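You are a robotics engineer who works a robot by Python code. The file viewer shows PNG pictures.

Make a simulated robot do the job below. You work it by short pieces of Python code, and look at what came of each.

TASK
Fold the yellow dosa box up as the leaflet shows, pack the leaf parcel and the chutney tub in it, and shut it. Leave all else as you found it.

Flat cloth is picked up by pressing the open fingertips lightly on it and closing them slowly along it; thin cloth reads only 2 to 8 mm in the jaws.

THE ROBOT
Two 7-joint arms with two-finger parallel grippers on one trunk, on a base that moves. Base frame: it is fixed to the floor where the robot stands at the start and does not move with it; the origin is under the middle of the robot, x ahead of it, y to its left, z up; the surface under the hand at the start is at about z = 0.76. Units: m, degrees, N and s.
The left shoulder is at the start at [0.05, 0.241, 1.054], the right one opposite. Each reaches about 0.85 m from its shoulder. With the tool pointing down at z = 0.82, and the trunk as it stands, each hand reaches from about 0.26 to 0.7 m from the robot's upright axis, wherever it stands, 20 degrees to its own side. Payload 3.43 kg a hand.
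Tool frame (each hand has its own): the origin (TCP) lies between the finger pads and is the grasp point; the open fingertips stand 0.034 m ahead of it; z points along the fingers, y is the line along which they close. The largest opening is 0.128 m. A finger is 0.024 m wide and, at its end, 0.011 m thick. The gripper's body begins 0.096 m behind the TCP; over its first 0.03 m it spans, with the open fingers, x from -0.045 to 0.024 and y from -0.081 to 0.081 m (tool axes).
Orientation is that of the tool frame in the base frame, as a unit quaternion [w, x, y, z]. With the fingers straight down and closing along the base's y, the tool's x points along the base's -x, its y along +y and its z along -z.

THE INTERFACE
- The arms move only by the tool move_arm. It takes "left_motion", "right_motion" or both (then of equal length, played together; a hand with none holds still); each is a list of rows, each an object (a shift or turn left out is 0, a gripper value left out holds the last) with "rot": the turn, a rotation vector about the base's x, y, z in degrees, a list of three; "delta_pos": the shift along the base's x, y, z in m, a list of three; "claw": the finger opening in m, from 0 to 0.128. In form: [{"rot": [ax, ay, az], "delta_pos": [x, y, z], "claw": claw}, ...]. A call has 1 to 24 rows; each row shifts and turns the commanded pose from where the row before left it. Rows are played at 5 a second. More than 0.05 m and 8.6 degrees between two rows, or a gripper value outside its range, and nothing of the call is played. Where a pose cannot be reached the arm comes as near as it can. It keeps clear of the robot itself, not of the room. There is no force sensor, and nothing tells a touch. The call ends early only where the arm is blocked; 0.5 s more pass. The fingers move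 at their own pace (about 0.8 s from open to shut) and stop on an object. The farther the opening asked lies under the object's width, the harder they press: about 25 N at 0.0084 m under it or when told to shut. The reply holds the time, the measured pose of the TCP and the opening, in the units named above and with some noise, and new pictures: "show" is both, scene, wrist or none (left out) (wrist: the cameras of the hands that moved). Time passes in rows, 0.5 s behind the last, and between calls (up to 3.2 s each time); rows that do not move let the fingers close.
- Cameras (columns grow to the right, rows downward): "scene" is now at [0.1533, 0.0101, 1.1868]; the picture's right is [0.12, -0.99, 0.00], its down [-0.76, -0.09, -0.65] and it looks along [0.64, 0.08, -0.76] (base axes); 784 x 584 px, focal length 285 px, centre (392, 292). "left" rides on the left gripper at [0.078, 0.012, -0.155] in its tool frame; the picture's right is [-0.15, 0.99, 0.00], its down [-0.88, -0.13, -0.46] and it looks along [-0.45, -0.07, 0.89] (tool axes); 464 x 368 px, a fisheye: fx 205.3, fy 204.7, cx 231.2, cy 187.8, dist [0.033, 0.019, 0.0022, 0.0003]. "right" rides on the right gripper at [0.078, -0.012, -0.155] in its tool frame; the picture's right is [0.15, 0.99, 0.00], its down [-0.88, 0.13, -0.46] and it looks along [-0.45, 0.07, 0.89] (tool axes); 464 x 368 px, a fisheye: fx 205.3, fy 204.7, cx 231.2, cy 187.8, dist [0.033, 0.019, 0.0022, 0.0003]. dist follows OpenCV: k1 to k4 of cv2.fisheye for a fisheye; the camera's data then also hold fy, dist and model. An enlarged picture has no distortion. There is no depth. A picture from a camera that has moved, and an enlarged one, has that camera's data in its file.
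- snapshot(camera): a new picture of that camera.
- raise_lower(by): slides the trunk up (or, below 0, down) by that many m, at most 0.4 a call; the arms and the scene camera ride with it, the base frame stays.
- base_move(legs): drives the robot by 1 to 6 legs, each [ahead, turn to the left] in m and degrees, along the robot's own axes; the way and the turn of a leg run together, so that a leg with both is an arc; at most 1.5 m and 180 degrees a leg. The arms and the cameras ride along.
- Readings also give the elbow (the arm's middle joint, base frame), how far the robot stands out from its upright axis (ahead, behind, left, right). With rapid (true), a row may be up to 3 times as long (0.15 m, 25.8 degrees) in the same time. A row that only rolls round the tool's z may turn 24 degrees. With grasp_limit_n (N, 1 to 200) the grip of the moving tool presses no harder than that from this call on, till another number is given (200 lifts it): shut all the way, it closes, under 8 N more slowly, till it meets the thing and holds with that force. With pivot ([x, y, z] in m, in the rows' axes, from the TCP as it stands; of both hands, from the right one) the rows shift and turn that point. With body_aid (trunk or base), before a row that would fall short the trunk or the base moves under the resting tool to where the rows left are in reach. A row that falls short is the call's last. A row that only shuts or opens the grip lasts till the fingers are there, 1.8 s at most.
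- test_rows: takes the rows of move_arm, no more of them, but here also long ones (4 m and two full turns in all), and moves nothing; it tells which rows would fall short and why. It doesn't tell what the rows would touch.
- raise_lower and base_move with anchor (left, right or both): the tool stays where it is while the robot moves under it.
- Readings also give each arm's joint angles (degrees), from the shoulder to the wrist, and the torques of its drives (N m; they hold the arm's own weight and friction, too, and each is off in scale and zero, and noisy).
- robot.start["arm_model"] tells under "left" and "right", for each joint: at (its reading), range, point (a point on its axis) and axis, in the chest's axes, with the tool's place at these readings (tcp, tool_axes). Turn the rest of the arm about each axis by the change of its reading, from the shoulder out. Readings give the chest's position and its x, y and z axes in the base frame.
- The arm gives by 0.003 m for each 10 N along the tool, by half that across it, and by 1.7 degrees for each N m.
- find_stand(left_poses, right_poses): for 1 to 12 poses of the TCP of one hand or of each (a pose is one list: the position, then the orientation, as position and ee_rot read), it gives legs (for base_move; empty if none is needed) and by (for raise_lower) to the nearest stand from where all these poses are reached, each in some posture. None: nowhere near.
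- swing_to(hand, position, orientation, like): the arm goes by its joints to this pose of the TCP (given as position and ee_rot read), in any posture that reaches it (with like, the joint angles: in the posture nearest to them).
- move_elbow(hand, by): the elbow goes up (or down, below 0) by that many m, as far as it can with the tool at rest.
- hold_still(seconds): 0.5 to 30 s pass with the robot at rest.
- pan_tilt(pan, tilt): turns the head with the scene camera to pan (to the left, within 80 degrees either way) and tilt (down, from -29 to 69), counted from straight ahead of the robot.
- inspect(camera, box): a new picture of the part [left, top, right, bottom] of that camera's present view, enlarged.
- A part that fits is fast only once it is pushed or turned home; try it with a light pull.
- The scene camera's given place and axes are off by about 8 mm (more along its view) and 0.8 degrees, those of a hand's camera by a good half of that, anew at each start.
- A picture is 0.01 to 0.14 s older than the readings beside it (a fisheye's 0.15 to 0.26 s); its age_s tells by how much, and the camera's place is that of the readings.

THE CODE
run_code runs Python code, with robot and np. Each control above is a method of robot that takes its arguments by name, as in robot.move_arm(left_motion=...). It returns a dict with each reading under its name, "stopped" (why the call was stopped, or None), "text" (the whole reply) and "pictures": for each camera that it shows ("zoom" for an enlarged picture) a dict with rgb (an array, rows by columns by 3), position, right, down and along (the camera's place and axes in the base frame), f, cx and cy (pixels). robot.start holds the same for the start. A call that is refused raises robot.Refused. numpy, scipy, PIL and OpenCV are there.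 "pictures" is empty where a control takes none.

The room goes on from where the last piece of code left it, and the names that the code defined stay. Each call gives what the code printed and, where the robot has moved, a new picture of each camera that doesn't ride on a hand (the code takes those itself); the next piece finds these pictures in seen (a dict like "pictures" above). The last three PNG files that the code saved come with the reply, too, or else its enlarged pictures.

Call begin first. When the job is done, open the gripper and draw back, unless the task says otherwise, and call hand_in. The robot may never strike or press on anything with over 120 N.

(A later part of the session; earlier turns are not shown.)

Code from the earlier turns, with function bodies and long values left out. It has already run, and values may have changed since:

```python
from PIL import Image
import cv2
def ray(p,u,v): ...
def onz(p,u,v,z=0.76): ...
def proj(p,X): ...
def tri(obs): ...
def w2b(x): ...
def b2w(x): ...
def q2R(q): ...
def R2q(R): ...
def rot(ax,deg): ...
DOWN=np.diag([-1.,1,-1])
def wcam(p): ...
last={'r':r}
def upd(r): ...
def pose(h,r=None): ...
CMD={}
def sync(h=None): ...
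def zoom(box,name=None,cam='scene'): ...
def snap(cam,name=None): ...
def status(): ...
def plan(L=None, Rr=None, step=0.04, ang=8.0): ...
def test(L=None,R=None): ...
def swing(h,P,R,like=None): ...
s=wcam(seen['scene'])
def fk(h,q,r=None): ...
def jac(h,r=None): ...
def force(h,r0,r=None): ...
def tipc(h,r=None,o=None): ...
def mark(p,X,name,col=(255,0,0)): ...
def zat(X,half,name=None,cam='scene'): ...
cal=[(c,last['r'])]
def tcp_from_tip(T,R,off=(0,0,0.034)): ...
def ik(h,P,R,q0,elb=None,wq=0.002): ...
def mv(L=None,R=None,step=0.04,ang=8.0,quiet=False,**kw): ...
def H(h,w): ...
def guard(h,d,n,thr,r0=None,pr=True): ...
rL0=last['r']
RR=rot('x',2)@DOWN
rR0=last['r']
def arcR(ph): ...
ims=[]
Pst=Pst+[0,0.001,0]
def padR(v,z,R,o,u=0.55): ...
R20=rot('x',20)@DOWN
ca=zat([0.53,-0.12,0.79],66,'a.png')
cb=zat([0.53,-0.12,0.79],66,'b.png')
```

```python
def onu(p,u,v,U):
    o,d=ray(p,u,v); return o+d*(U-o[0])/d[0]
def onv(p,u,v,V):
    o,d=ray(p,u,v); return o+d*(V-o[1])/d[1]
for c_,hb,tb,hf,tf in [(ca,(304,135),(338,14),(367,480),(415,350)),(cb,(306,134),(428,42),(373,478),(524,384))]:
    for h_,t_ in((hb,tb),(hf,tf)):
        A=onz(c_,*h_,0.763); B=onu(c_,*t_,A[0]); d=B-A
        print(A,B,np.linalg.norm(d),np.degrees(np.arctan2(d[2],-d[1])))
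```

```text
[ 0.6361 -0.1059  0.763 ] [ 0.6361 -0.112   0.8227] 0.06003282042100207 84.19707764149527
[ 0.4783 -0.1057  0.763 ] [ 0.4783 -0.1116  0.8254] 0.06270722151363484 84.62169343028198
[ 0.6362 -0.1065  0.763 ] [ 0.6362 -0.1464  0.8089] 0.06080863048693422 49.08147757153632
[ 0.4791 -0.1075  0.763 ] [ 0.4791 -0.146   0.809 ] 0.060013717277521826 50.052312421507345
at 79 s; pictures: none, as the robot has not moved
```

```python
def wallpt(side,vh,ph,r=0.05,t=0.002,u=0.55):
    # side=-1 right, +1 left; point on the outer face
    a=np.radians(ph); d=np.array([0,side*np.cos(a),np.sin(a)]); n=np.array([0,side*np.sin(a),-np.cos(a)])
    return np.array([u,vh,0.762])+r*d+t*n
R35=rot('x',35)@DOWN
def pR(ph,t=0.002): return (tcp_from_tip(wallpt(-1,-0.1065,ph,t=t),R35,(0,0.010,0.034)),R35)
mv(R=[(CMD['right'][0]+[0,-0.01,0.035],None),(None,None,0.0),(pR(45,0.012)[0]+[0,-0.03,0.04],R35),pR(45,0.012)])
for a in (55,65,75,85,95,105,115,125):
    mv(R=[pR(a-5),pR(a)],quiet=True)
    if a==55: rR0=last['r']
    print(a,force('right',rR0).round(1),force('left',rL0).round(1))
ca=zat([0.53,-0.10,0.79],66,'a.png')
mv(R=[pR(a) for a in (115,105,95,85,75,65)])
cb=zat([0.53,-0.10,0.79],66,'b.png')
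```

```text
left P [0.5492 0.0569 0.7973] err [-0.8448  0.9975  7.8165] z [ 0.01 -0.17 -0.99] y [-0.    0.99 -0.17] open 0.0 J [84.7, 18.4, -87.8, 70.5, 90.7, -81.0, 51.7] elb [0.35 0.32 1.04]
right P [ 0.5497 -0.1789  0.8104] err [-0.2894 -0.831  -0.5855] z [ 0.    0.58 -0.82] y [-0.    0.82  0.58] open 0.0 J [75.0, 44.3, -76.6, 74.8, -69.5, 73.5, -155.5] elb [ 0.28 -0.44  1.01]
stopped None t 81.4 chest [-0.0022 -0.      1.0635]
55 [-0. -0. -0.] [-0.2  4.5 14. ]
65 [-1.5 -0.7  0. ] [ 0.   4.5 13.9]
75 [-1.5 -1.1 -1.2] [-0.2  4.5 13.9]
85 [-0.3 -2.3 -1.3] [-0.4  4.7 14. ]
95 [-1.4 -2.  -1.4] [-0.4  4.6 13.9]
105 [-0.9 -3.4  0.2] [-0.4  4.5 14. ]
115 [-1.1 -3.9  0.7] [-0.1  4.6 14.4]
125 [-1.1 -4.2  1.7] [-0.1  4.6 13.9]
left P [0.5492 0.0568 0.7973] err [-0.8117  0.9031  7.8165] z [ 0.01 -0.17 -0.99] y [-0.    0.99 -0.17] open 0.0 J [84.7, 18.4, -87.8, 70.5, 90.7, -81.0, 51.7] elb [0.35 0.32 1.04]
right P [ 0.5495 -0.1568  0.8273] err [-0.4962  0.344  -1.2856] z [ 0.    0.58 -0.82] y [-0.    0.82  0.58] open 0.0 J [76.3, 42.5, -75.5, 76.2, -70.6, 74.3, -151.6] elb [ 0.29 -0.44  1.01]
stopped None t 89.0 chest [-0.0022 -0.0001  1.0635]
at 89 s; pictures: scene, a.png, b.png
```

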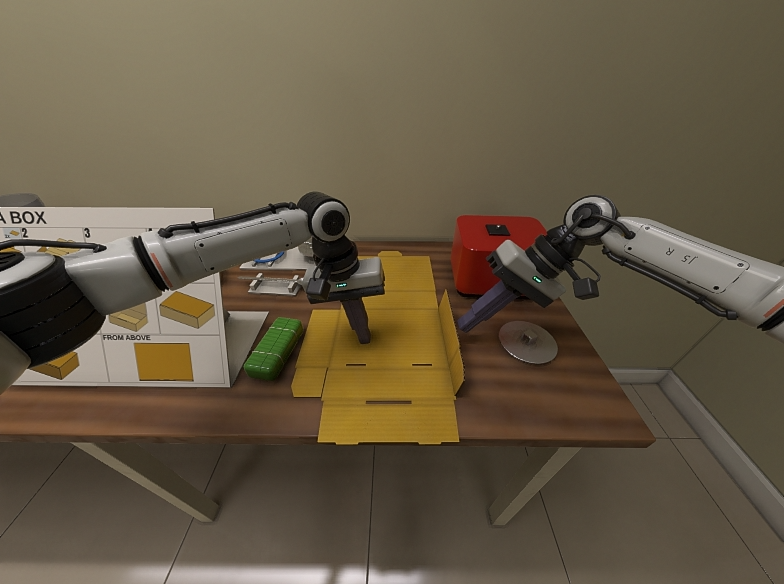

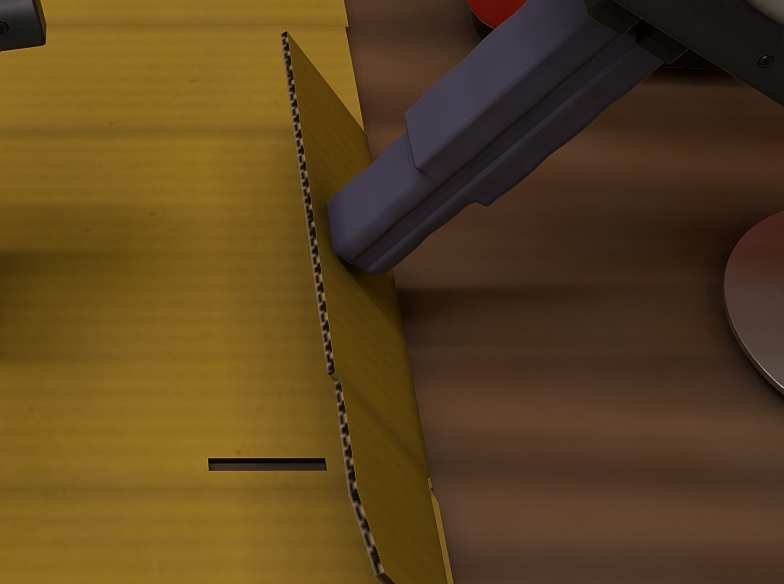

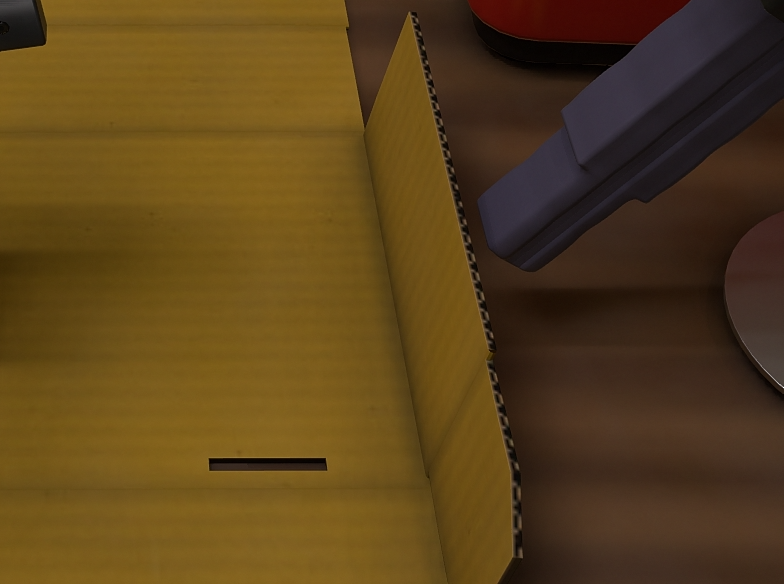

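```python
def wang(c_,h_,t_,side=-1):
    A=onz(c_,*h_,0.763); B=onu(c_,*t_,A[0]); d=B-A
    print(A,B,np.linalg.norm(d).round(4),np.degrees(np.arctan2(d[2],side*d[1])).round(1))
wang(ca,(364,132),(282,35));wang(ca,(427,477),(329,374))
wang(cb,(364,132),(410,12));wang(cb,(427,477),(489,351))
```

```text
[ 0.6359 -0.1069  0.763 ] [ 0.6359 -0.0718  0.8119] 0.0603 125.7
[ 0.4786 -0.1067  0.763 ] [ 0.4786 -0.0713  0.814 ] 0.0621 124.8
[ 0.6358 -0.1067  0.763 ] [ 0.6358 -0.1172  0.8227] 0.0607 80.1
[ 0.4785 -0.1066  0.763 ] [ 0.4785 -0.1167  0.8243] 0.0622 80.6
at 89 s; pictures: none, as the robot has not moved
```

```python
mv(R=[pR(a) for a in (75,85,95,105,115,122,128,133,138)],quiet=True)
print(force('right',rR0))
ca=zat([0.53,-0.10,0.79],66,'a.png')
mv(R=[pR(a) for a in (128,118,108,98,88,78,70)])
cb=zat([0.53,-0.10,0.79],66,'b.png')
```

```text
[-1.4135 -4.2555  3.4034]
left P [0.5492 0.0567 0.7973] err [-0.7787  0.8087  7.8165] z [ 0.01 -0.17 -0.99] y [-0.    0.99 -0.17] open 0.0 J [84.4, 18.4, -87.9, 70.4, 90.5, -80.6, 51.6] elb [0.35 0.32 1.04]
right P [ 0.5497 -0.153   0.8314] err [-0.3317  0.1469  0.984 ] z [ 0.    0.57 -0.82] y [-0.    0.82  0.57] open 0.0 J [76.1, 42.1, -75.5, 76.2, -71.0, 74.0, -151.1] elb [ 0.29 -0.43  1.02]
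stopped None t 93.2 chest [-0.0011  0.0004  1.0674]
at 93 s; pictures: scene, a.png, b.png
```

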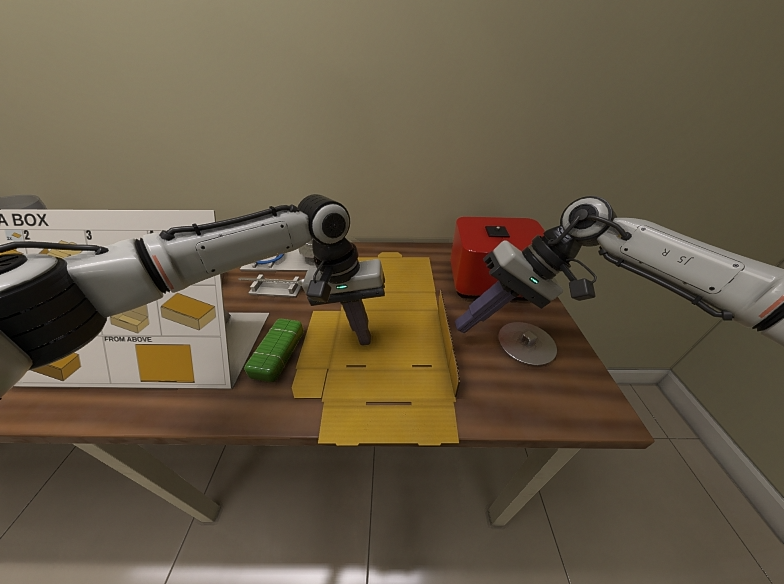

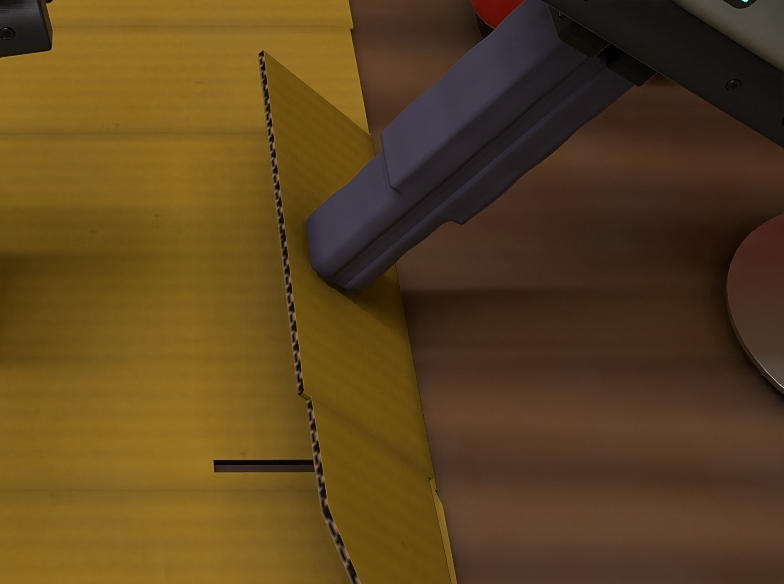

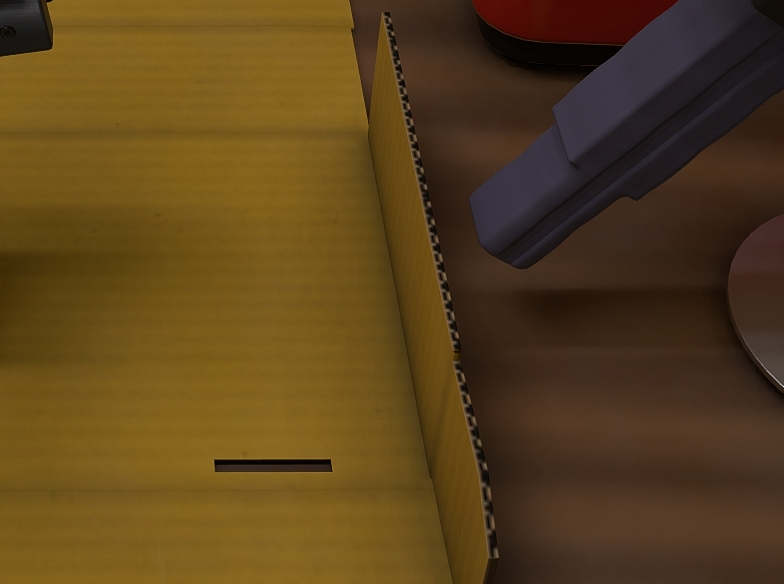

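```python
wang(cb,(368,133),(383,13));wang(cb,(430,478),(453,351))
mv(R=[(CMD['right'][0]+[0,-0.03,0.07],None)],quiet=True)
mv(L=[(CMD['left'][0]+[0,0,0.004],None)],quiet=True)
mv(L=[(CMD['left'][0]+[0,-0.018,0],None)],step=0.004)
print(force('left',rL0))
mv(L=[(CMD['left'][0]+[0,0.002,0.006],None),(CMD['left'][0]+[0,0,0.09],None)])
c=zat([0.53,0.05,0.763],120,'a.png')
```

```text
[ 0.636  -0.1064  0.763 ] [ 0.636  -0.1056  0.8232] 0.0602 90.7
[ 0.4786 -0.1061  0.763 ] [ 0.4786 -0.1049  0.8254] 0.0624 91.1
left P [0.5504 0.0375 0.7962] err [ 0.4281 -0.3703  2.7165] z [ 0.01 -0.17 -0.99] y [-0.    0.99 -0.17] open 0.0 J [84.3, 15.5, -87.7, 68.5, 90.2, -81.0, 52.6] elb [0.35 0.3  1.04]
right P [ 0.5495 -0.1852  0.8993] err [-0.5101 -2.0199 -1.116 ] z [ 0.    0.57 -0.82] y [-0.    0.82  0.57] open 0.0 J [82.2, 44.7, -72.3, 75.4, -68.1, 82.6, -150.2] elb [ 0.28 -0.45  1.04]
stopped None t 96.0 chest [-0.0018 -0.0003  1.0677]
[-0.1013  3.9527  8.3662]
left P [0.5492 0.0377 0.8833] err [-0.8084 -0.1676 -0.1835] z [ 0.   -0.17 -0.99] y [ 0.    0.99 -0.17] open 0.0 J [91.2, 15.2, -82.6, 68.5, 93.9, -89.6, 53.7] elb [0.35 0.3  1.07]
right P [ 0.55   -0.1852  0.8989] err [ 0.0279 -2.0434 -1.516 ] z [ 0.    0.58 -0.82] y [0.   0.82 0.58] open 0.0 J [82.2, 44.7, -72.3, 75.4, -68.1, 82.6, -150.2] elb [ 0.28 -0.45  1.04]
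stopped None t 97.3 chest [-0.0011 -0.0004  1.0677]
at 97 s; pictures: scene, a.png
```

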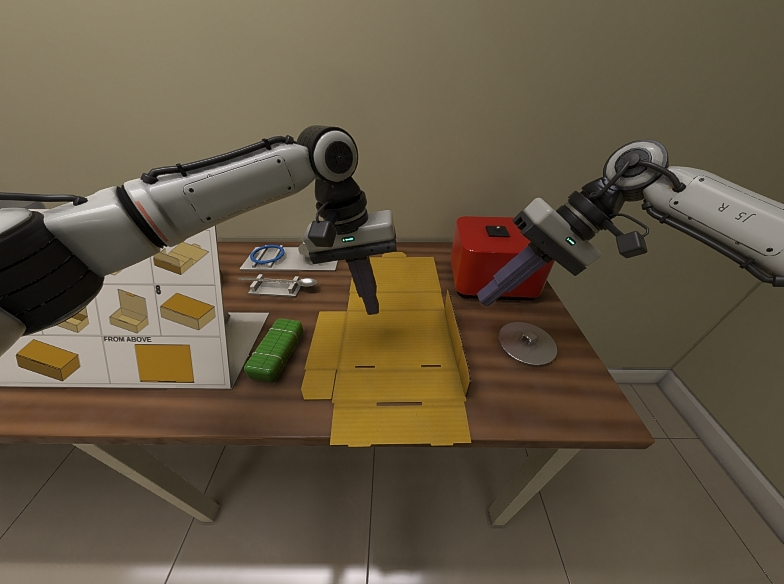

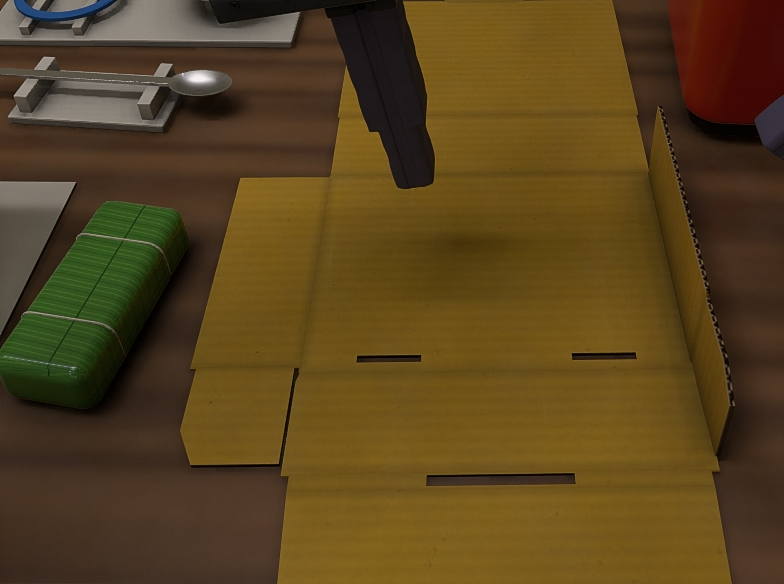

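```python
for k,v in {'sLB':(241,178),'sLF':(192,368),'hLB':(330,177),'hLF':(298,369),'hRB':(649,173),'hRF':(693,364),'parc':(100,405),'parcB':(188,245)}.items(): print(k,onz(c,*v,0.763))
RL=rot('x',-2)@DOWN
def padL(v,z,R,o,u=0.53): return (tcp_from_tip([u,v,z],R,(0,o/2,0.034)),R,o)
mv(L=[padL(0.171,0.85,RL,0.1)],R=[([0.53,-0.10,0.90],R20)],quiet=True)
mv(R=[(tcp_from_tip([0.53,-0.06,0.84],R20),R20),(tcp_from_tip([0.53,-0.06,0.776],R20),R20)],quiet=True)
rR0=last['r']
guard('right',[0,0,-0.003],9,14)
mv(L=[padL(0.171,0.79,RL,0.1),padL(0.171,0.768,RL,0.1)])
rL0=last['r']
c=zat([0.53,0.14,0.763],66); mark(c,tipc('left'),'a.png')
```

```text
sLB [0.6319 0.1638 0.763 ]
sLF [0.4762 0.162  0.763 ]
hLB [0.6328 0.1018 0.763 ]
hLF [0.4754 0.1014 0.763 ]
hRB [ 0.6363 -0.122   0.763 ]
hRF [ 0.4782 -0.1244  0.763 ]
parc [0.4524 0.2071 0.763 ]
parcB [0.5697 0.1862 0.763 ]
right [ 0.53   -0.0706  0.8061] [0.  1.  1.2] [-0.6 -0.7  1.4]
right [ 0.5298 -0.0716  0.8022] [-0.2  0.   0.3] [-0.7 -0.7  1.4]
right [ 0.5284 -0.0708  0.7999] [-1.6  0.8  1. ] [-0.6 -0.4  0.9]
right [ 0.5291 -0.0707  0.799 ] [-0.9  0.9  3.1] [-1.1 -1.   3.7]
right [ 0.529  -0.0707  0.7985] [-1.   0.9  5.6] [-1.6 -1.9  8.1]
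right [ 0.5282 -0.0726  0.7977] [-1.8 -1.   7.8] [-2.7 -3.  12.8]
right [ 0.5289 -0.0701  0.7968] [-1.1  1.5  9.9] [-3.8 -4.2 18.3]
left P [0.5299 0.1201 0.804 ] err [-0.1105 -2.1323  0.2757] z [ 0.01 -0.03 -1.  ] y [-0.    1.   -0.03] open 0.1002 J [85.5, 26.0, -87.1, 79.8, 86.7, -88.5, 53.8] elb [0.34 0.36 1.04]
right P [ 0.5289 -0.0701  0.7968] err [-1.0968  1.4975  9.8505] z [ 0.    0.35 -0.94] y [0.   0.94 0.35] open 0.0 J [80.5, 29.2, -83.3, 81.2, -85.6, 74.8, -130.2] elb [ 0.33 -0.38  1.01]
stopped None t 105.4 chest [-0.0016  0.0006  1.0612]
at 105 s; pictures: scene, a.png
```

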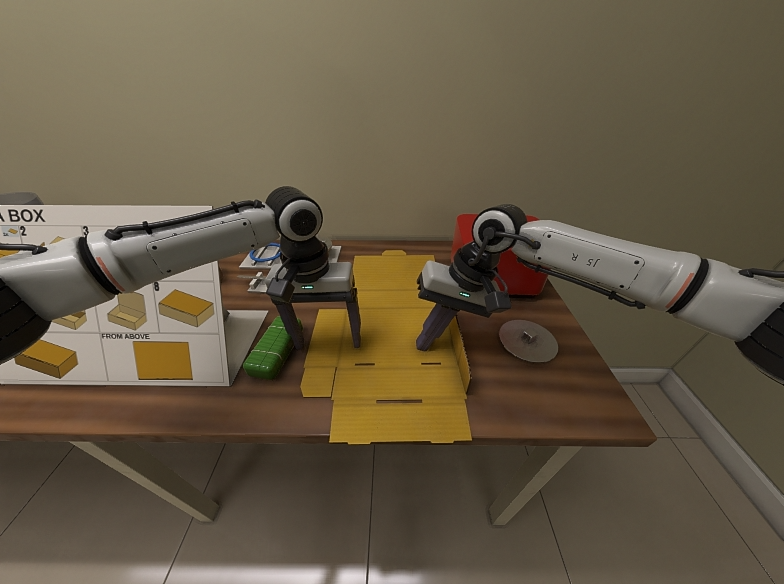

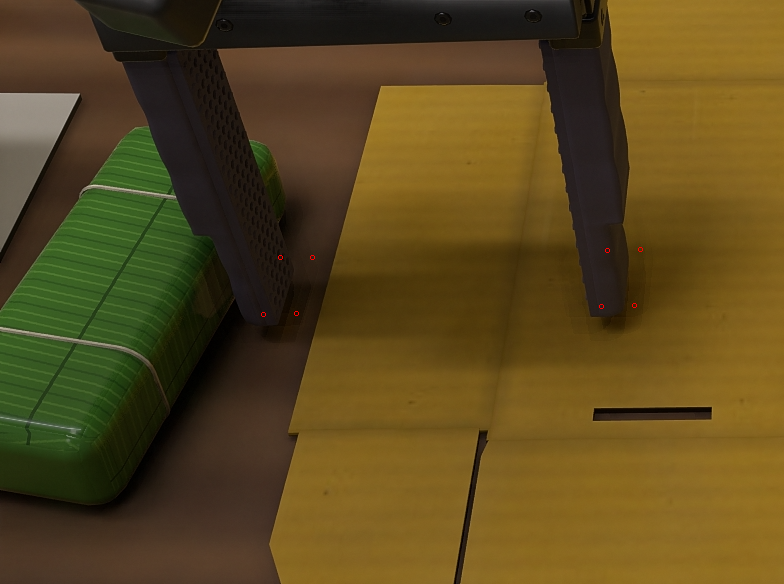

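```python
cal.append((c,last['r']))
guard('left',[0,0,-0.0015],9,1.5,r0=rL0)
mv(L=[(CMD['left'][0]+[0,0,0.0005],None)],quiet=True)
guard('left',[0,-0.002,0],16,10.5,r0=rL0)
Pst=CMD['left'][0].copy(); print(tipc('left')[4:6])
def arcL(ph,rel=0): return Pst+[0,-0.062*(1-np.cos(np.radians(ph)))-0.001+rel,0.062*np.sin(np.radians(ph))]
for a in (1.5,3,4.5,6,8,11,14,18,22,26,30):
    mv(L=[(arcL(a),None)],quiet=True)
    print(a,pose('left')[0],force('left',rL0).round(1),force('right',rR0).round(1))
c=zat([0.53,0.13,0.78],66,'a.png')
```

```text
left [0.53   0.1212 0.8023] [ 0.  -1.   0.1] [-0.2 -0.1 -0.6]
left [0.5299 0.1205 0.7991] [-0.1 -1.7 -1.6] [-0.1  0.1 -0.4]
left [0.5307 0.1212 0.7991] [ 0.7 -1.  -0.1] [-0.1  0.  -0.1]
left [0.5297 0.1218 0.798 ] [-0.3 -0.4  0.3] [-0.1  0.1 -0.6]
left [0.5301 0.1217 0.7972] [ 0.1 -0.5  1. ] [ 0.  -0.1 -0.3]
left [0.5299 0.1217 0.7972] [-0.1 -0.6  2.5] [1.2 0.8 2. ]
left [0.53   0.1213 0.7969] [-0.   1.1  1.7] [-0.1  2.3  1.5]
left [0.5294 0.1179 0.7958] [-0.6 -0.3  0.6] [-0.1  0.7 -0.8]
left [0.5297 0.1162 0.7955] [-0.3 -0.   0.3] [-0.6  1.7  1.8]
left [0.5305 0.1142 0.7951] [ 0.5  0.  -0.1] [0.6 1.8 0.7]
left [0.5299 0.1118 0.7957] [-0.1 -0.4  0.5] [-0.2  1.8  1.4]
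left [0.5305 0.1104 0.7962] [0.5 0.1 1. ] [1.4 4.  1.6]
left [0.5305 0.11   0.7963] [0.5 1.8 1.1] [1.  6.3 0.5]
left [0.5306 0.1098 0.7963] [0.6 3.6 1.1] [0.8 8.2 0.2]
left [0.5307 0.1091 0.7967] [0.7 4.9 1.5] [ 0.4 10.7  1.4]
[[0.5427 0.1593 0.7617]
 [0.5187 0.1592 0.7616]]
1.5 [0.5285 0.1085 0.7957] [ 0.8 11.  -0.3] [-2.6 -4.9 16.9]
3 [0.5285 0.1084 0.796 ] [ 1.1 10.3 -1.9] [-2.8 -4.9 17. ]
4.5 [0.531  0.1083 0.7984] [ 1.2 10.2 -2.4] [-3.  -5.2 17.2]
6 [0.5303 0.1085 0.8008] [ 1.  10.4 -1.8] [-3.  -5.2 17.3]
8 [0.5297 0.1083 0.8027] [ 1.2 10.5 -2.7] [-3.  -5.3 17.2]
11 [0.5308 0.1074 0.8054] [ 1.  10.6 -2.4] [-3.  -5.2 17. ]
14 [0.5298 0.1058 0.8085] [ 0.7 11.6 -1.7] [-2.7 -5.6 17.1]
18 [0.5302 0.1057 0.8126] [ 1.  11.7 -1.4] [-2.9 -5.8 17.4]
22 [0.5303 0.1052 0.8159] [ 1.3 11.  -0.6] [-2.9 -5.8 17.5]
26 [0.5306 0.1016 0.8223] [ 0.8 11.   0.2] [-2.7 -5.8 17.2]
30 [0.5308 0.1005 0.8259] [ 0.8 10.7  0.2] [-2.6 -5.8 17.2]
at 119 s; pictures: scene, a.png
```

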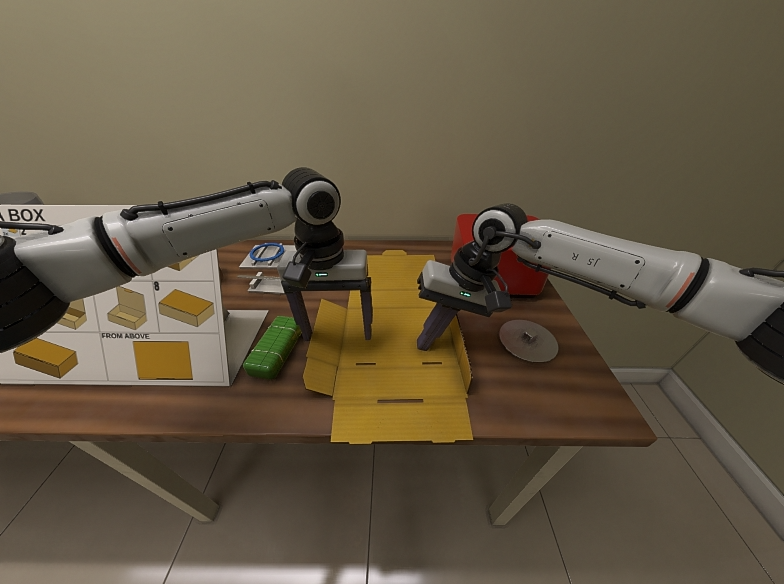

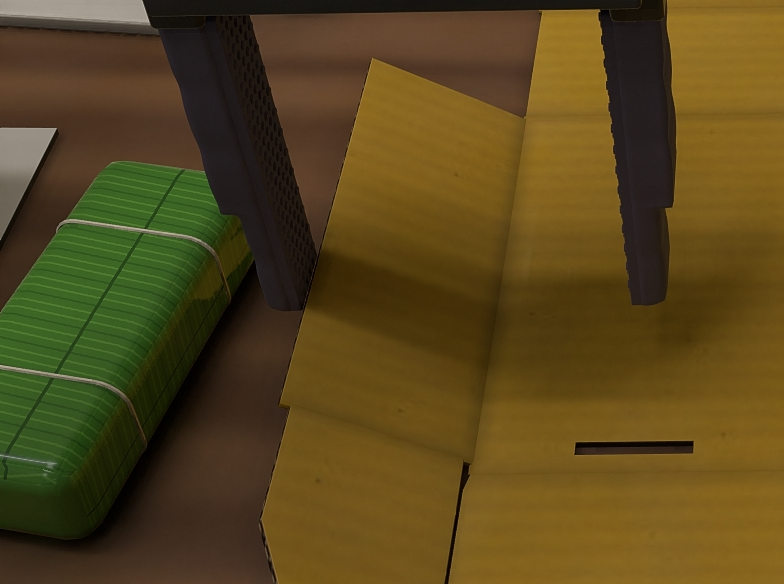

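```python
for a,rel in ((35,0),(40,0.001),(46,0.002),(52,0.003),(58,0.004),(64,0.005),(70,0.005),(76,0.005)):
    mv(L=[(arcL(a,rel),None)],quiet=True)
    print(a,pose('left')[0],force('left',rL0).round(1),force('right',rR0).round(1))
ca=zat([0.53,0.11,0.79],66,'a.png')
mv(L=[(CMD['left'][0]+[0,0.055,0.01],None),(CMD['left'][0]+[0,0.055,0.025],None),(None,None,0.0)],step=0.02)
cb=zat([0.53,0.11,0.79],66,'b.png')
```

```text
35 [0.5309 0.0964 0.8311] [0.7 9.8 0.1] [-2.3 -5.5 16.9]
40 [0.5316 0.0938 0.8363] [1.  9.3 1.4] [-2.4 -5.6 16.9]
46 [0.5296 0.0863 0.8385] [-0.1 -0.  -0.5] [-2.4 -5.1 17. ]
52 [0.5303 0.0819 0.8431] [ 0.  -0.2 -0.8] [-2.5 -5.  17.4]
58 [0.5288 0.0758 0.8479] [ 0.3 -0.4 -1.2] [-2.5 -5.  17.4]
64 [0.5288 0.0731 0.8509] [-0.  -0.2 -0.7] [-2.3 -4.9 17. ]
70 [0.5294 0.067  0.8519] [ 0.1 -0.5 -1.9] [-2.4 -4.9 17.2]
76 [0.5289 0.0612 0.8539] [-0.1 -0.3 -1.5] [-2.3 -4.7 16.8]
left P [0.5303 0.1147 0.8801] err [ 0.2869 -1.5019 -0.2826] z [ 0.   -0.03 -1.  ] y [-0.    1.   -0.03] open 0.0 J [93.8, 24.7, -84.9, 78.5, 93.0, -95.6, 54.3] elb [0.34 0.35 1.08]
right P [ 0.5295 -0.0711  0.7967] err [-0.5445  0.5254  9.7505] z [ 0.01  0.34 -0.94] y [-0.    0.94  0.34] open 0.0 J [81.0, 29.3, -83.2, 81.3, -85.5, 75.3, -130.0] elb [ 0.33 -0.38  1.02]
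stopped None t 127.8 chest [-0.0007  0.0003  1.056 ]
at 128 s; pictures: scene, a.png, b.png
```

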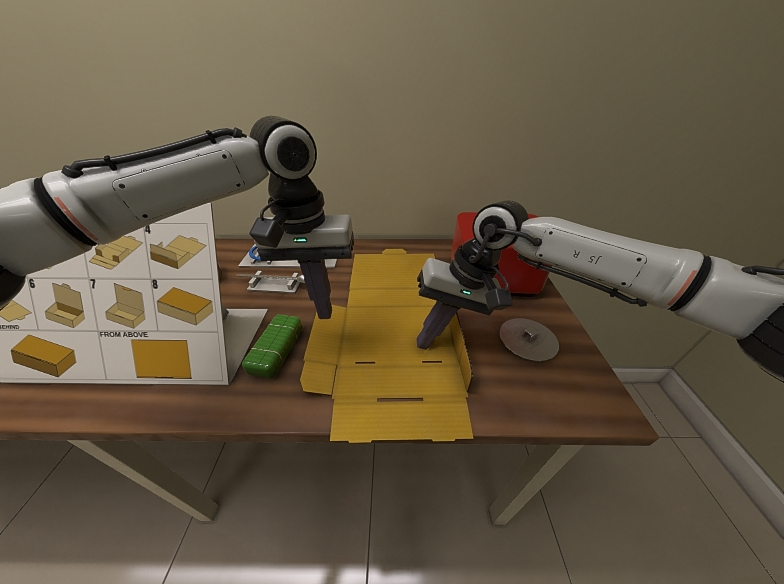

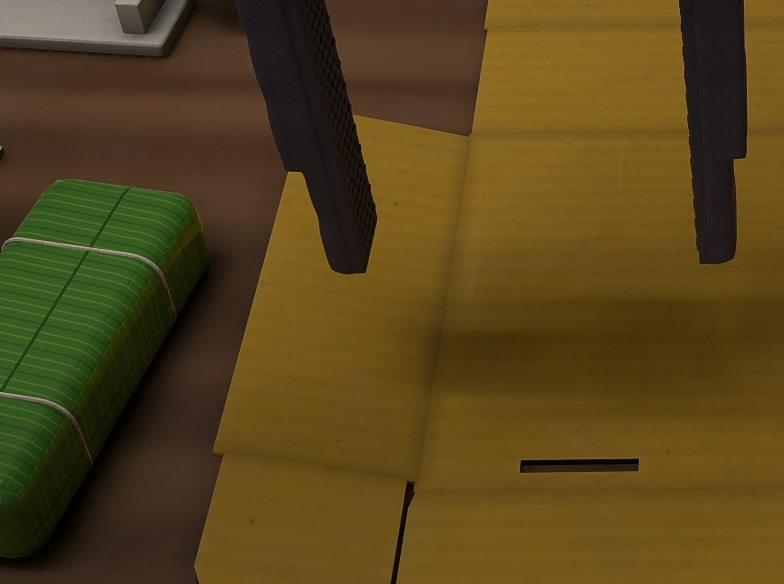

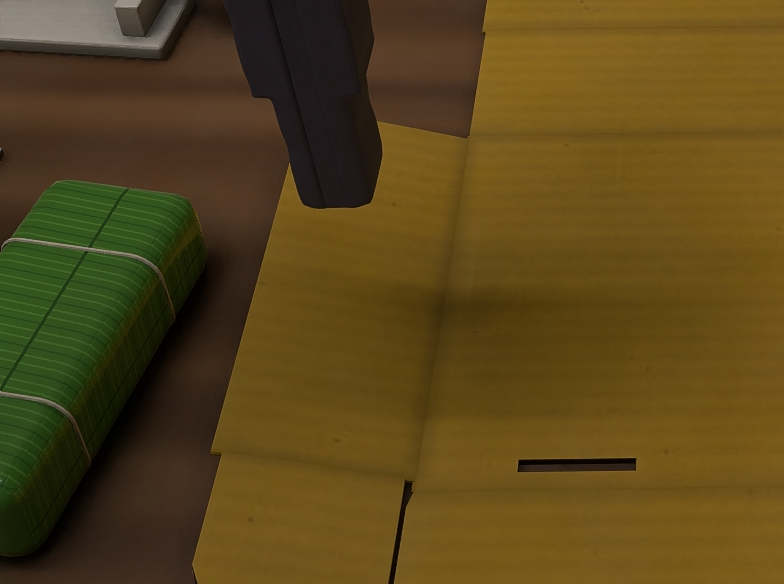

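```python
wang(cb,(412,482),(211,452),side=1)
R10=rot('x',-10)@DOWN
mv(L=[padL(0.168,0.83,R10,0.06),padL(0.168,0.83,R10,0.06),padL(0.168,0.766,R10,0.06)],quiet=True)
rL0=last['r']
guard('left',[0,-0.002,0],10,3.5,r0=rL0)
Pst=CMD['left'][0].copy(); print(tipc('left')[4:6])
a0=np.radians(12)
def arcL(ph,rel=0): return Pst+[0,-0.062*(np.cos(a0)-np.cos(np.radians(ph)))+rel,0.062*(np.sin(np.radians(ph))-np.sin(a0))]
for a in (16,22,28,35,42,50,58,66,74,82,90):
    mv(L=[(arcL(a)-[0,0,0.002*(a>40)],None)],quiet=True)
    print(a,pose('left')[0],force('left',rL0).round(1),force('right',rR0).round(1))
ca=zat([0.53,0.11,0.79],66,'a.png')
```

```text
[0.4765 0.0999 0.763 ] [0.4765 0.1595 0.7785] 0.0616 14.6
left [0.5292 0.1408 0.8042] [-0.8 -1.5 -0.5] [ 0.2 -0.3 -0.6]
left [0.5299 0.1395 0.804 ] [-0.1 -0.9 -0.7] [ 0.1 -0.2  0.4]
left [0.5306 0.137  0.8032] [ 0.6 -1.4 -1.5] [-0.2 -0.1  0.9]
left [0.5289 0.1353 0.8037] [-1.1 -1.  -1. ] [-0.2 -0.1  0.8]
left [0.5289 0.1338 0.8034] [-1.1 -0.5 -1.3] [-0.2 -0.1  0.8]
left [0.5302 0.1317 0.8036] [ 0.2 -0.6 -1.1] [ 0.1  0.5 -0.1]
left [0.5302 0.1313 0.8037] [ 0.2  1.  -1. ] [-0.6  3.9  1.9]
[[0.5422 0.1559 0.7652]
 [0.5182 0.1559 0.7651]]
16 [0.5309 0.1305 0.8074] [-0.4  3.5  0.3] [-2.2 -4.7 16.8]
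22 [0.5294 0.1272 0.8144] [ 1.4  2.6 -0.6] [-2.3 -4.6 16.9]
28 [0.531  0.1251 0.8202] [ 0.5  3.3 -0.4] [-2.2 -4.7 16.8]
35 [0.5302 0.1218 0.824 ] [ 1.9  2.4 -1.4] [-2.3 -4.5 16.9]
42 [0.53   0.117  0.8296] [ 1.3  4.5 -0.2] [-2.4 -5.  16.9]
50 [0.5303 0.1105 0.8356] [ 0.9  3.9 -0.3] [-2.2 -4.7 16.9]
58 [0.5293 0.1024 0.8431] [1.3 4.  0.1] [-2.  -4.6 16.6]
66 [0.5301 0.0952 0.8451] [1.2 3.6 1. ] [-2.1 -4.6 16.7]
74 [0.5295 0.0886 0.8482] [ 1.3  2.7 -0.5] [-2.2 -4.6 17. ]
82 [0.5294 0.0795 0.8497] [ 1.1  2.5 -0.8] [-2.4 -4.7 17.2]
90 [0.5298 0.0706 0.8503] [-0.6  3.  -0.5] [-2.  -4.7 16.9]
at 139 s; pictures: scene, a.png
```

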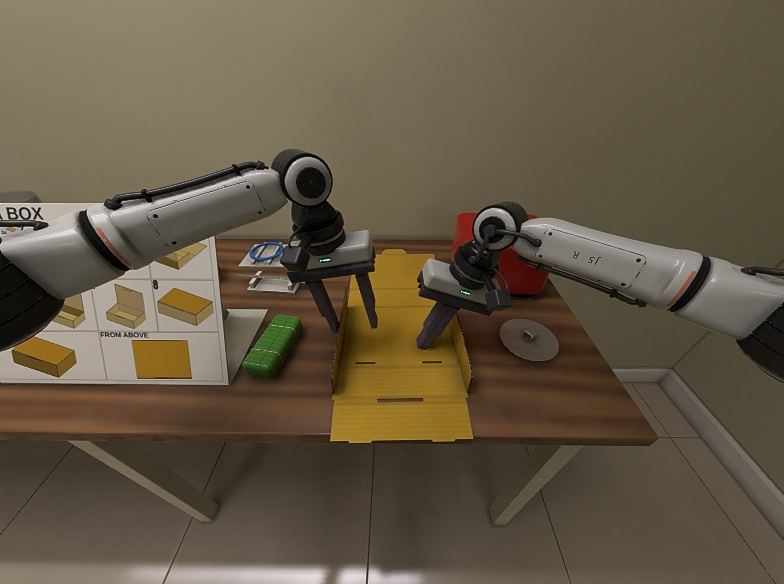

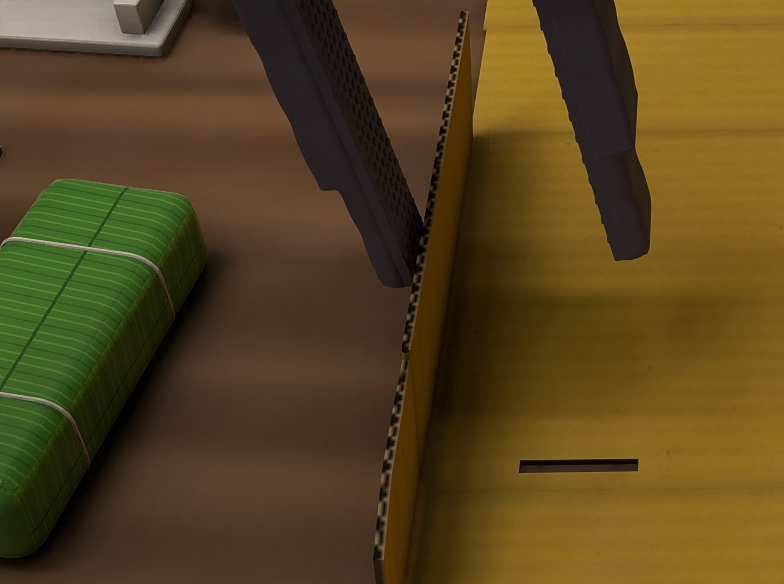

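```python
R15=rot('x',-15)@DOWN
def pL(ph,t=0.002): return (tcp_from_tip(wallpt(1,0.0955,ph,t=t,u=0.535),R15,(0,-0.010,0.034)),R15)
mv(L=[(CMD['left'][0]+[0,0.045,0.0],None),(CMD['left'][0]+[0,0.05,0.025],None),(None,None,0.0),(pL(60,0.015)[0]+[0,0.005,0.04],R15),pL(60,0.015)],step=0.02)
rL0=last['r']
for a in (70,80,90,100,110,120,130,136):
    mv(L=[pL(a-4),pL(a)],quiet=True)
    print(a,force('left',rL0).round(1),force('right',rR0).round(1))
ca=zat([0.53,0.09,0.79],66,'a.png')
mv(L=[pL(a) for a in (128,118,108,98,88,78,70)])
cb=zat([0.53,0.09,0.79],66,'b.png')
```

```text
left P [0.5353 0.1505 0.8266] err [ 0.3445 -1.4527 -1.4546] z [ 0.01 -0.25 -0.97] y [-0.    0.97 -0.25] open 0.0001 J [85.4, 36.7, -82.3, 82.7, 95.6, -83.6, 45.7] elb [0.31 0.41 1.03]
right P [ 0.5297 -0.0708  0.7968] err [-0.3274  0.8133  9.8505] z [ 0.01  0.35 -0.94] y [-0.    0.94  0.35] open 0.0 J [81.3, 29.3, -83.0, 81.4, -85.3, 75.6, -129.9] elb [ 0.33 -0.38  1.01]
stopped None t 142.8 chest [-0.0021  0.0003  1.051 ]
70 [ 0.9  0.4 -1.9] [-2.2 -4.1 16.7]
80 [-0.5  1.3 -2.4] [-2.  -4.2 16.7]
90 [-0.8  2.5 -1.7] [-2.2 -4.3 16.9]
100 [ 0.6  3.2 -1.1] [-2.3 -4.4 17.1]
110 [ 0.9  3.5 -1.3] [-2.2 -4.4 17. ]
120 [-1.4  4.4 -0.1] [-1.8 -4.3 16.7]
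130 [-1.8  4.5  0.3] [-1.5 -4.2 16.4]
136 [-1.5  5.4  1.1] [-1.7 -4.4 16.6]
left P [0.5342 0.1318 0.8376] err [-0.8274 -1.1832 -0.9539] z [ 0.   -0.26 -0.97] y [-0.    0.97 -0.26] open 0.0001 J [84.6, 33.9, -80.5, 81.7, 94.6, -84.9, 47.5] elb [0.32 0.4  1.04]
right P [ 0.5304 -0.0714  0.7969] err [0.4089 0.2236 9.9505] z [ 0.01  0.35 -0.94] y [0.   0.94 0.35] open 0.0 J [80.7, 29.3, -83.3, 81.2, -85.7, 74.9, -130.1] elb [ 0.33 -0.37  1.01]
stopped None t 150.2 chest [-0.0017  0.      1.0584]
at 150 s; pictures: scene, a.png, b.png
```

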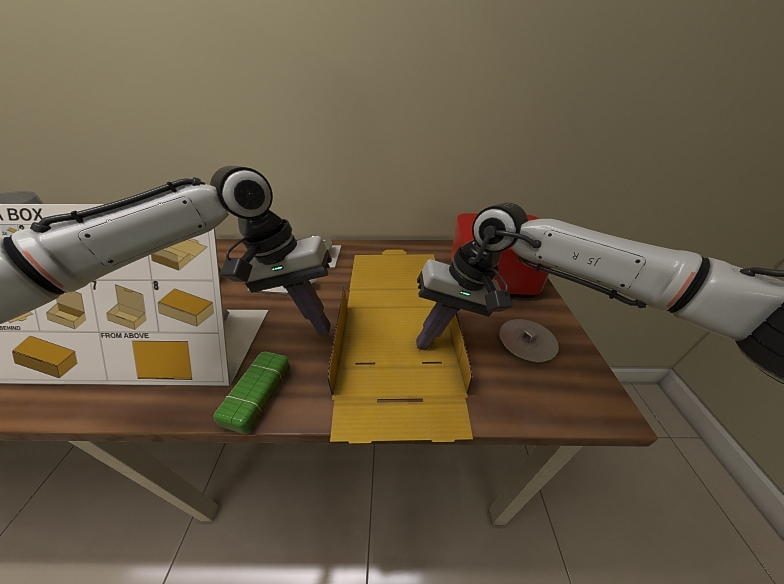

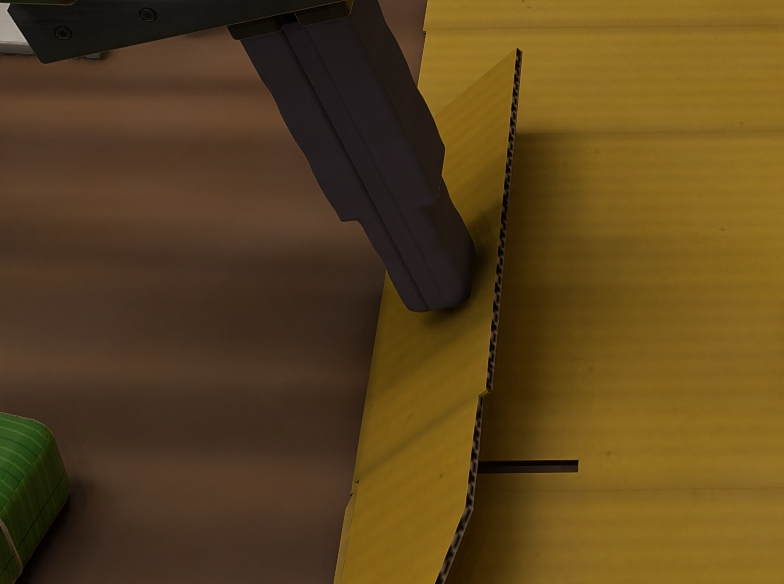

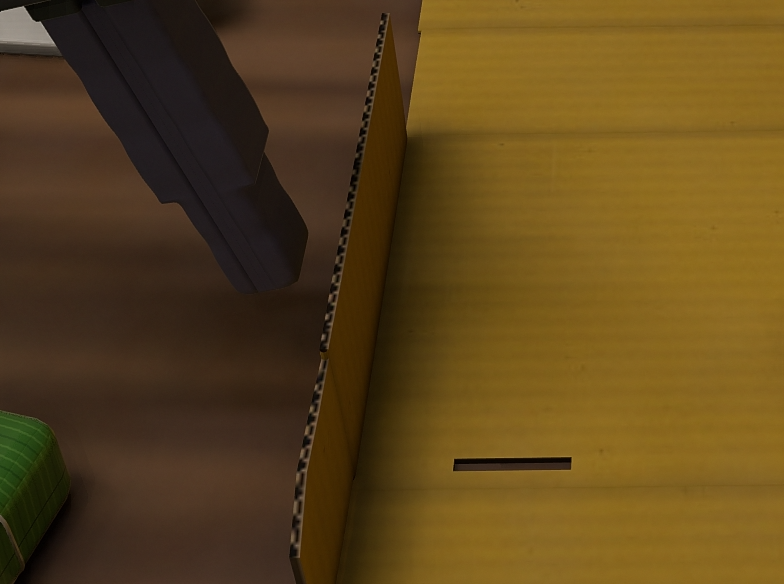

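```python
wang(cb,(407,135),(389,13),side=1);wang(cb,(355,480),(329,352),side=1)
mv(L=[(CMD['left'][0]+[0,-0.005,0.05],None),([0.44,0.08,0.90],DOWN)])
s2=snap('scene')
c=zoom([150,190,370,450],'a.png')
old={'leaf top R':[0.5766,0.2712,1.032],'foot':[0.6304,0.2821,0.76]}
print(proj(s2,np.array(list(old.values()))), proj(s,np.array(list(old.values()))))
print(onz(s,226,383),onz(s,266,308))
mark(c,np.array([onz(s,226,383),onz(s,266,308),onu(s,211,200,0.5766),onz(s,296,291)]),'a.png')
```

```text
[0.6347 0.1002 0.763 ] [0.6347 0.1006 0.8235] 0.0605 89.6
[0.477 0.098 0.763] [0.477  0.0981 0.8249] 0.0619 89.9
left P [0.4381 0.0799 0.8988] err [-1.8843 -0.1065 -1.2   ] z [ 0.01  0.01 -1.  ] y [-0.01  1.    0.01] open 0.0001 J [95.8, 25.5, -83.0, 98.7, 96.1, -98.9, 74.3] elb [0.34 0.36 1.09]
right P [ 0.5305 -0.0714  0.7969] err [0.5033 0.2566 9.9505] z [ 0.01  0.35 -0.94] y [0.   0.94 0.35] open 0.0 J [81.0, 29.3, -83.2, 81.3, -85.5, 75.2, -130.1] elb [ 0.33 -0.37  1.01]
stopped None t 151.7 chest [-0.0027  0.0005  1.0561]
[[211.0263 202.5366]
 [266.8022 309.4813]] [[209.1367 199.502 ]
 [265.9809 308.013 ]]
[0.4408 0.2879 0.76  ] [0.6304 0.2821 0.76  ]
at 152 s; pictures: scene, a.png
```

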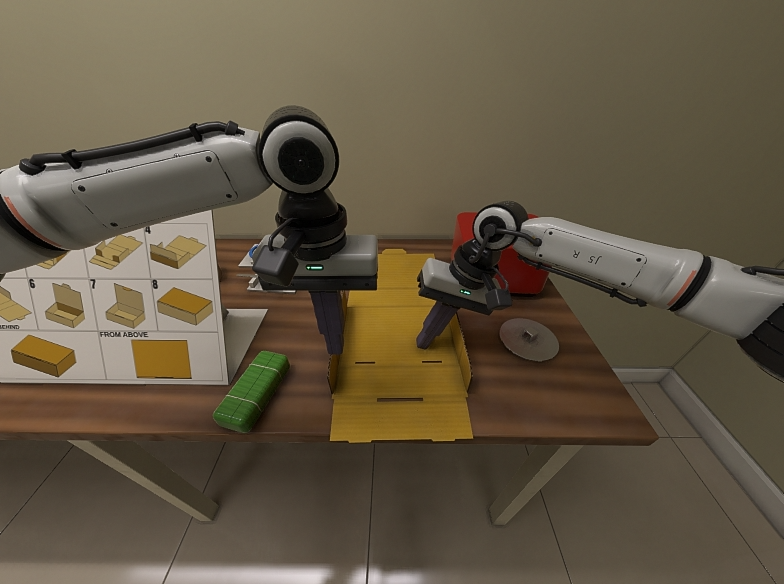

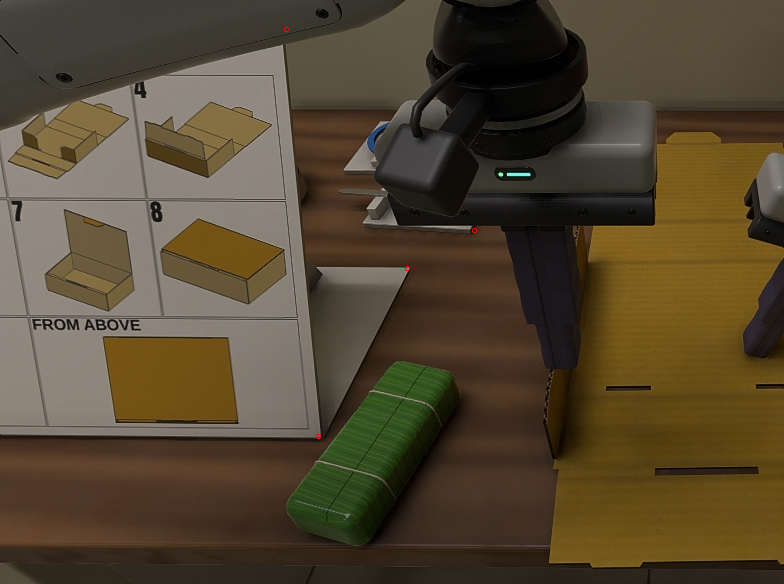

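```python
from scipy.spatial import cKDTree
def boxpts(x,y,z,d=0.008):
    g=[np.linspace(a,b,max(2,int(np.ceil((b-a)/d))+1)) for a,b in (x,y,z)]
    G=np.array(np.meshgrid(*g)).reshape(3,-1).T
    m=np.zeros(len(G),bool)
    for i,(a,b) in enumerate((x,y,z)): m|=np.isclose(G[:,i],a)|np.isclose(G[:,i],b)
    return G[m]
def handpts(h,P,R,o=0.0,parts=None):
    s=0.012 if h=='left' else -0.012
    D={'body':boxpts((-0.045,0.024),(-0.083,0.083),(-0.165,-0.096)),'wrist':boxpts((-0.045,0.045),(-0.045,0.045),(-0.29,-0.165),0.012),'cam':boxpts((0.06,0.105),(s-0.025,s+0.025),(-0.2,-0.145))}
    D['fing']=np.vstack([boxpts((-0.012,0.012),sorted((sg*o/2,sg*(o/2+t))),zz_,0.004) for sg in(-1,1) for t,zz_ in((0.012,(-0.01,0.034)),(0.018,(-0.096,-0.01)))])
    X=np.vstack([D[k] for k in (parts or D)])
    return X@R.T+P
def gap(Lp,Rp):
    a=handpts('left',*Lp); b=handpts('right',*Rp); return cKDTree(a).query(b)[0].min().round(3)
LEAF=np.array([[0.44+t*0.137,v,0.76+t*0.275] for t in np.linspace(0,1,30) for v in np.linspace(0.27,0.68,40)])
def gapleaf(Lp): return cKDTree(handpts('left',*Lp)).query(LEAF)[0].min().round(3)
def earpose(side,hinge,th,r=0.04,t=0.002,z=0.779):
    a=np.radians(th); d=np.array([-np.cos(a),-side*np.sin(a),0]); n=np.array([np.sin(a),-side*np.cos(a),0])
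    C=np.array([hinge[0],hinge[1],z])+r*d-t*n
    yaw=side*(-10+max(th,0)/2)
    R=rot('z',yaw)@rot([-side*1,-1,0],13)@DOWN
    return tcp_from_tip(C,R,(-0.011,-side*0.010,0.034)),R
hl=(0.483,0.0955)
for th in (0,45,90,135):
    P,R=earpose(1,hl,th); print(th,P,R[:,2].round(2),gap((P,R),pose('right')),gapleaf((P,R)),handpts('left',P,R)[:,2].min())
test(L=[earpose(1,hl,th) for th in (0,45,90,135)])
```

```text
0 [0.4297 0.1152 0.8088] [ 0.13 -0.18 -0.97] 0.094 0.07 0.7718421012817275
45 [0.4343 0.0799 0.8088] [ 0.19 -0.12 -0.97] 0.057 0.106 0.7718421012817275
90 [0.4591 0.0586 0.8088] [ 0.22 -0.04 -0.97] 0.03 0.135 0.7718421012817275
135 [0.4884 0.0603 0.8088] [ 0.22  0.05 -0.97] 0.017 0.152 0.7718421012817275
every row is in reach
at 152 s; pictures: scene
```

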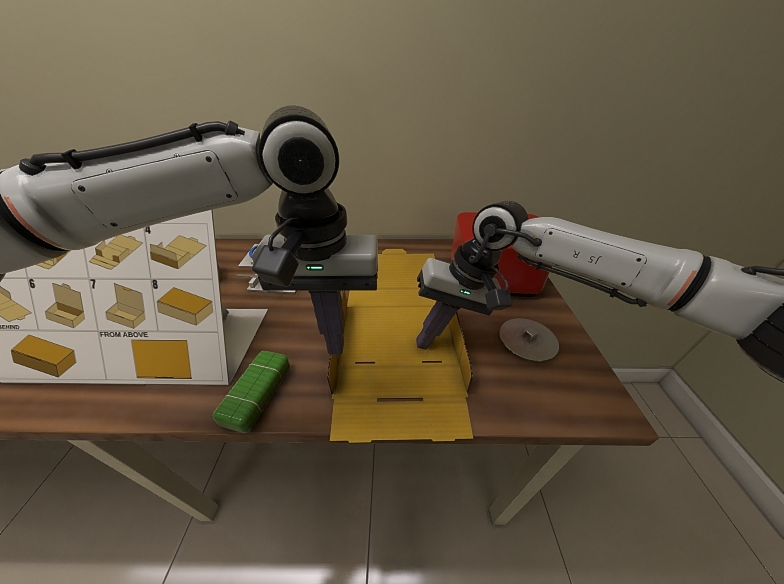

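```python
def hold(h,u,v,R,F=10,zap=0.84):
    P=CMD[h][0]; mv(**H(h,[(P+[0,0,0.02],None),(tcp_from_tip([u,v,zap],R),R,0.0)]),quiet=True)
    low=handpts(h,tcp_from_tip([u,v,0.0],R),R,parts=['fing'])[:,2].min()
    mv(**H(h,[(tcp_from_tip([u,v,0.769-low],R),R)]),quiet=True)
    r0=last['r']; ok=guard(h,[0,0,-0.003],9,F,pr=False); print('hold',h,ok,pose(h)[0],force(h,r0).round(1)); return r0
rR0=hold('right',0.595,-0.055,R20,10,zap=0.79)
P,R=earpose(1,hl,0,t=0.012)
mv(L=[(P+[0,0,0.08],R),(P,R)],quiet=True)
rL0=last['r']
print(gap(earpose(1,hl,135),pose('right')))
for a in (0,15,30,45,60,75,90):
    mv(L=[earpose(1,hl,a-7),earpose(1,hl,a)] if a else [earpose(1,hl,a)],quiet=True)
    print(a,force('left',rL0).round(1),force('right',rR0).round(1))
ca=zat([0.48,0.06,0.79],66,'a.png'); snap('left','b.png');
```

```text
hold right True [ 0.5949 -0.0661  0.7972] [-1.9 -2.  11.1]
0.047
0 [-0.4  0.8  1.6] [-1.6 -1.8 10.6]
15 [-0.3  1.2 -0.2] [-1.6 -1.6 10.2]
30 [-0.6  2.   0.2] [-1.3 -1.6 10.3]
45 [-1.5  0.4  1. ] [-1.2 -1.6 10.4]
60 [-1.3  1.6 -0. ] [-1.2 -1.7 10.4]
75 [-0.7  0.6 -1.7] [-1.2 -1.5 10.4]
90 [-1.1 -0.4 -0.7] [-1.2 -1.6 10.2]
at 164 s; pictures: scene, a.png, b.png
```

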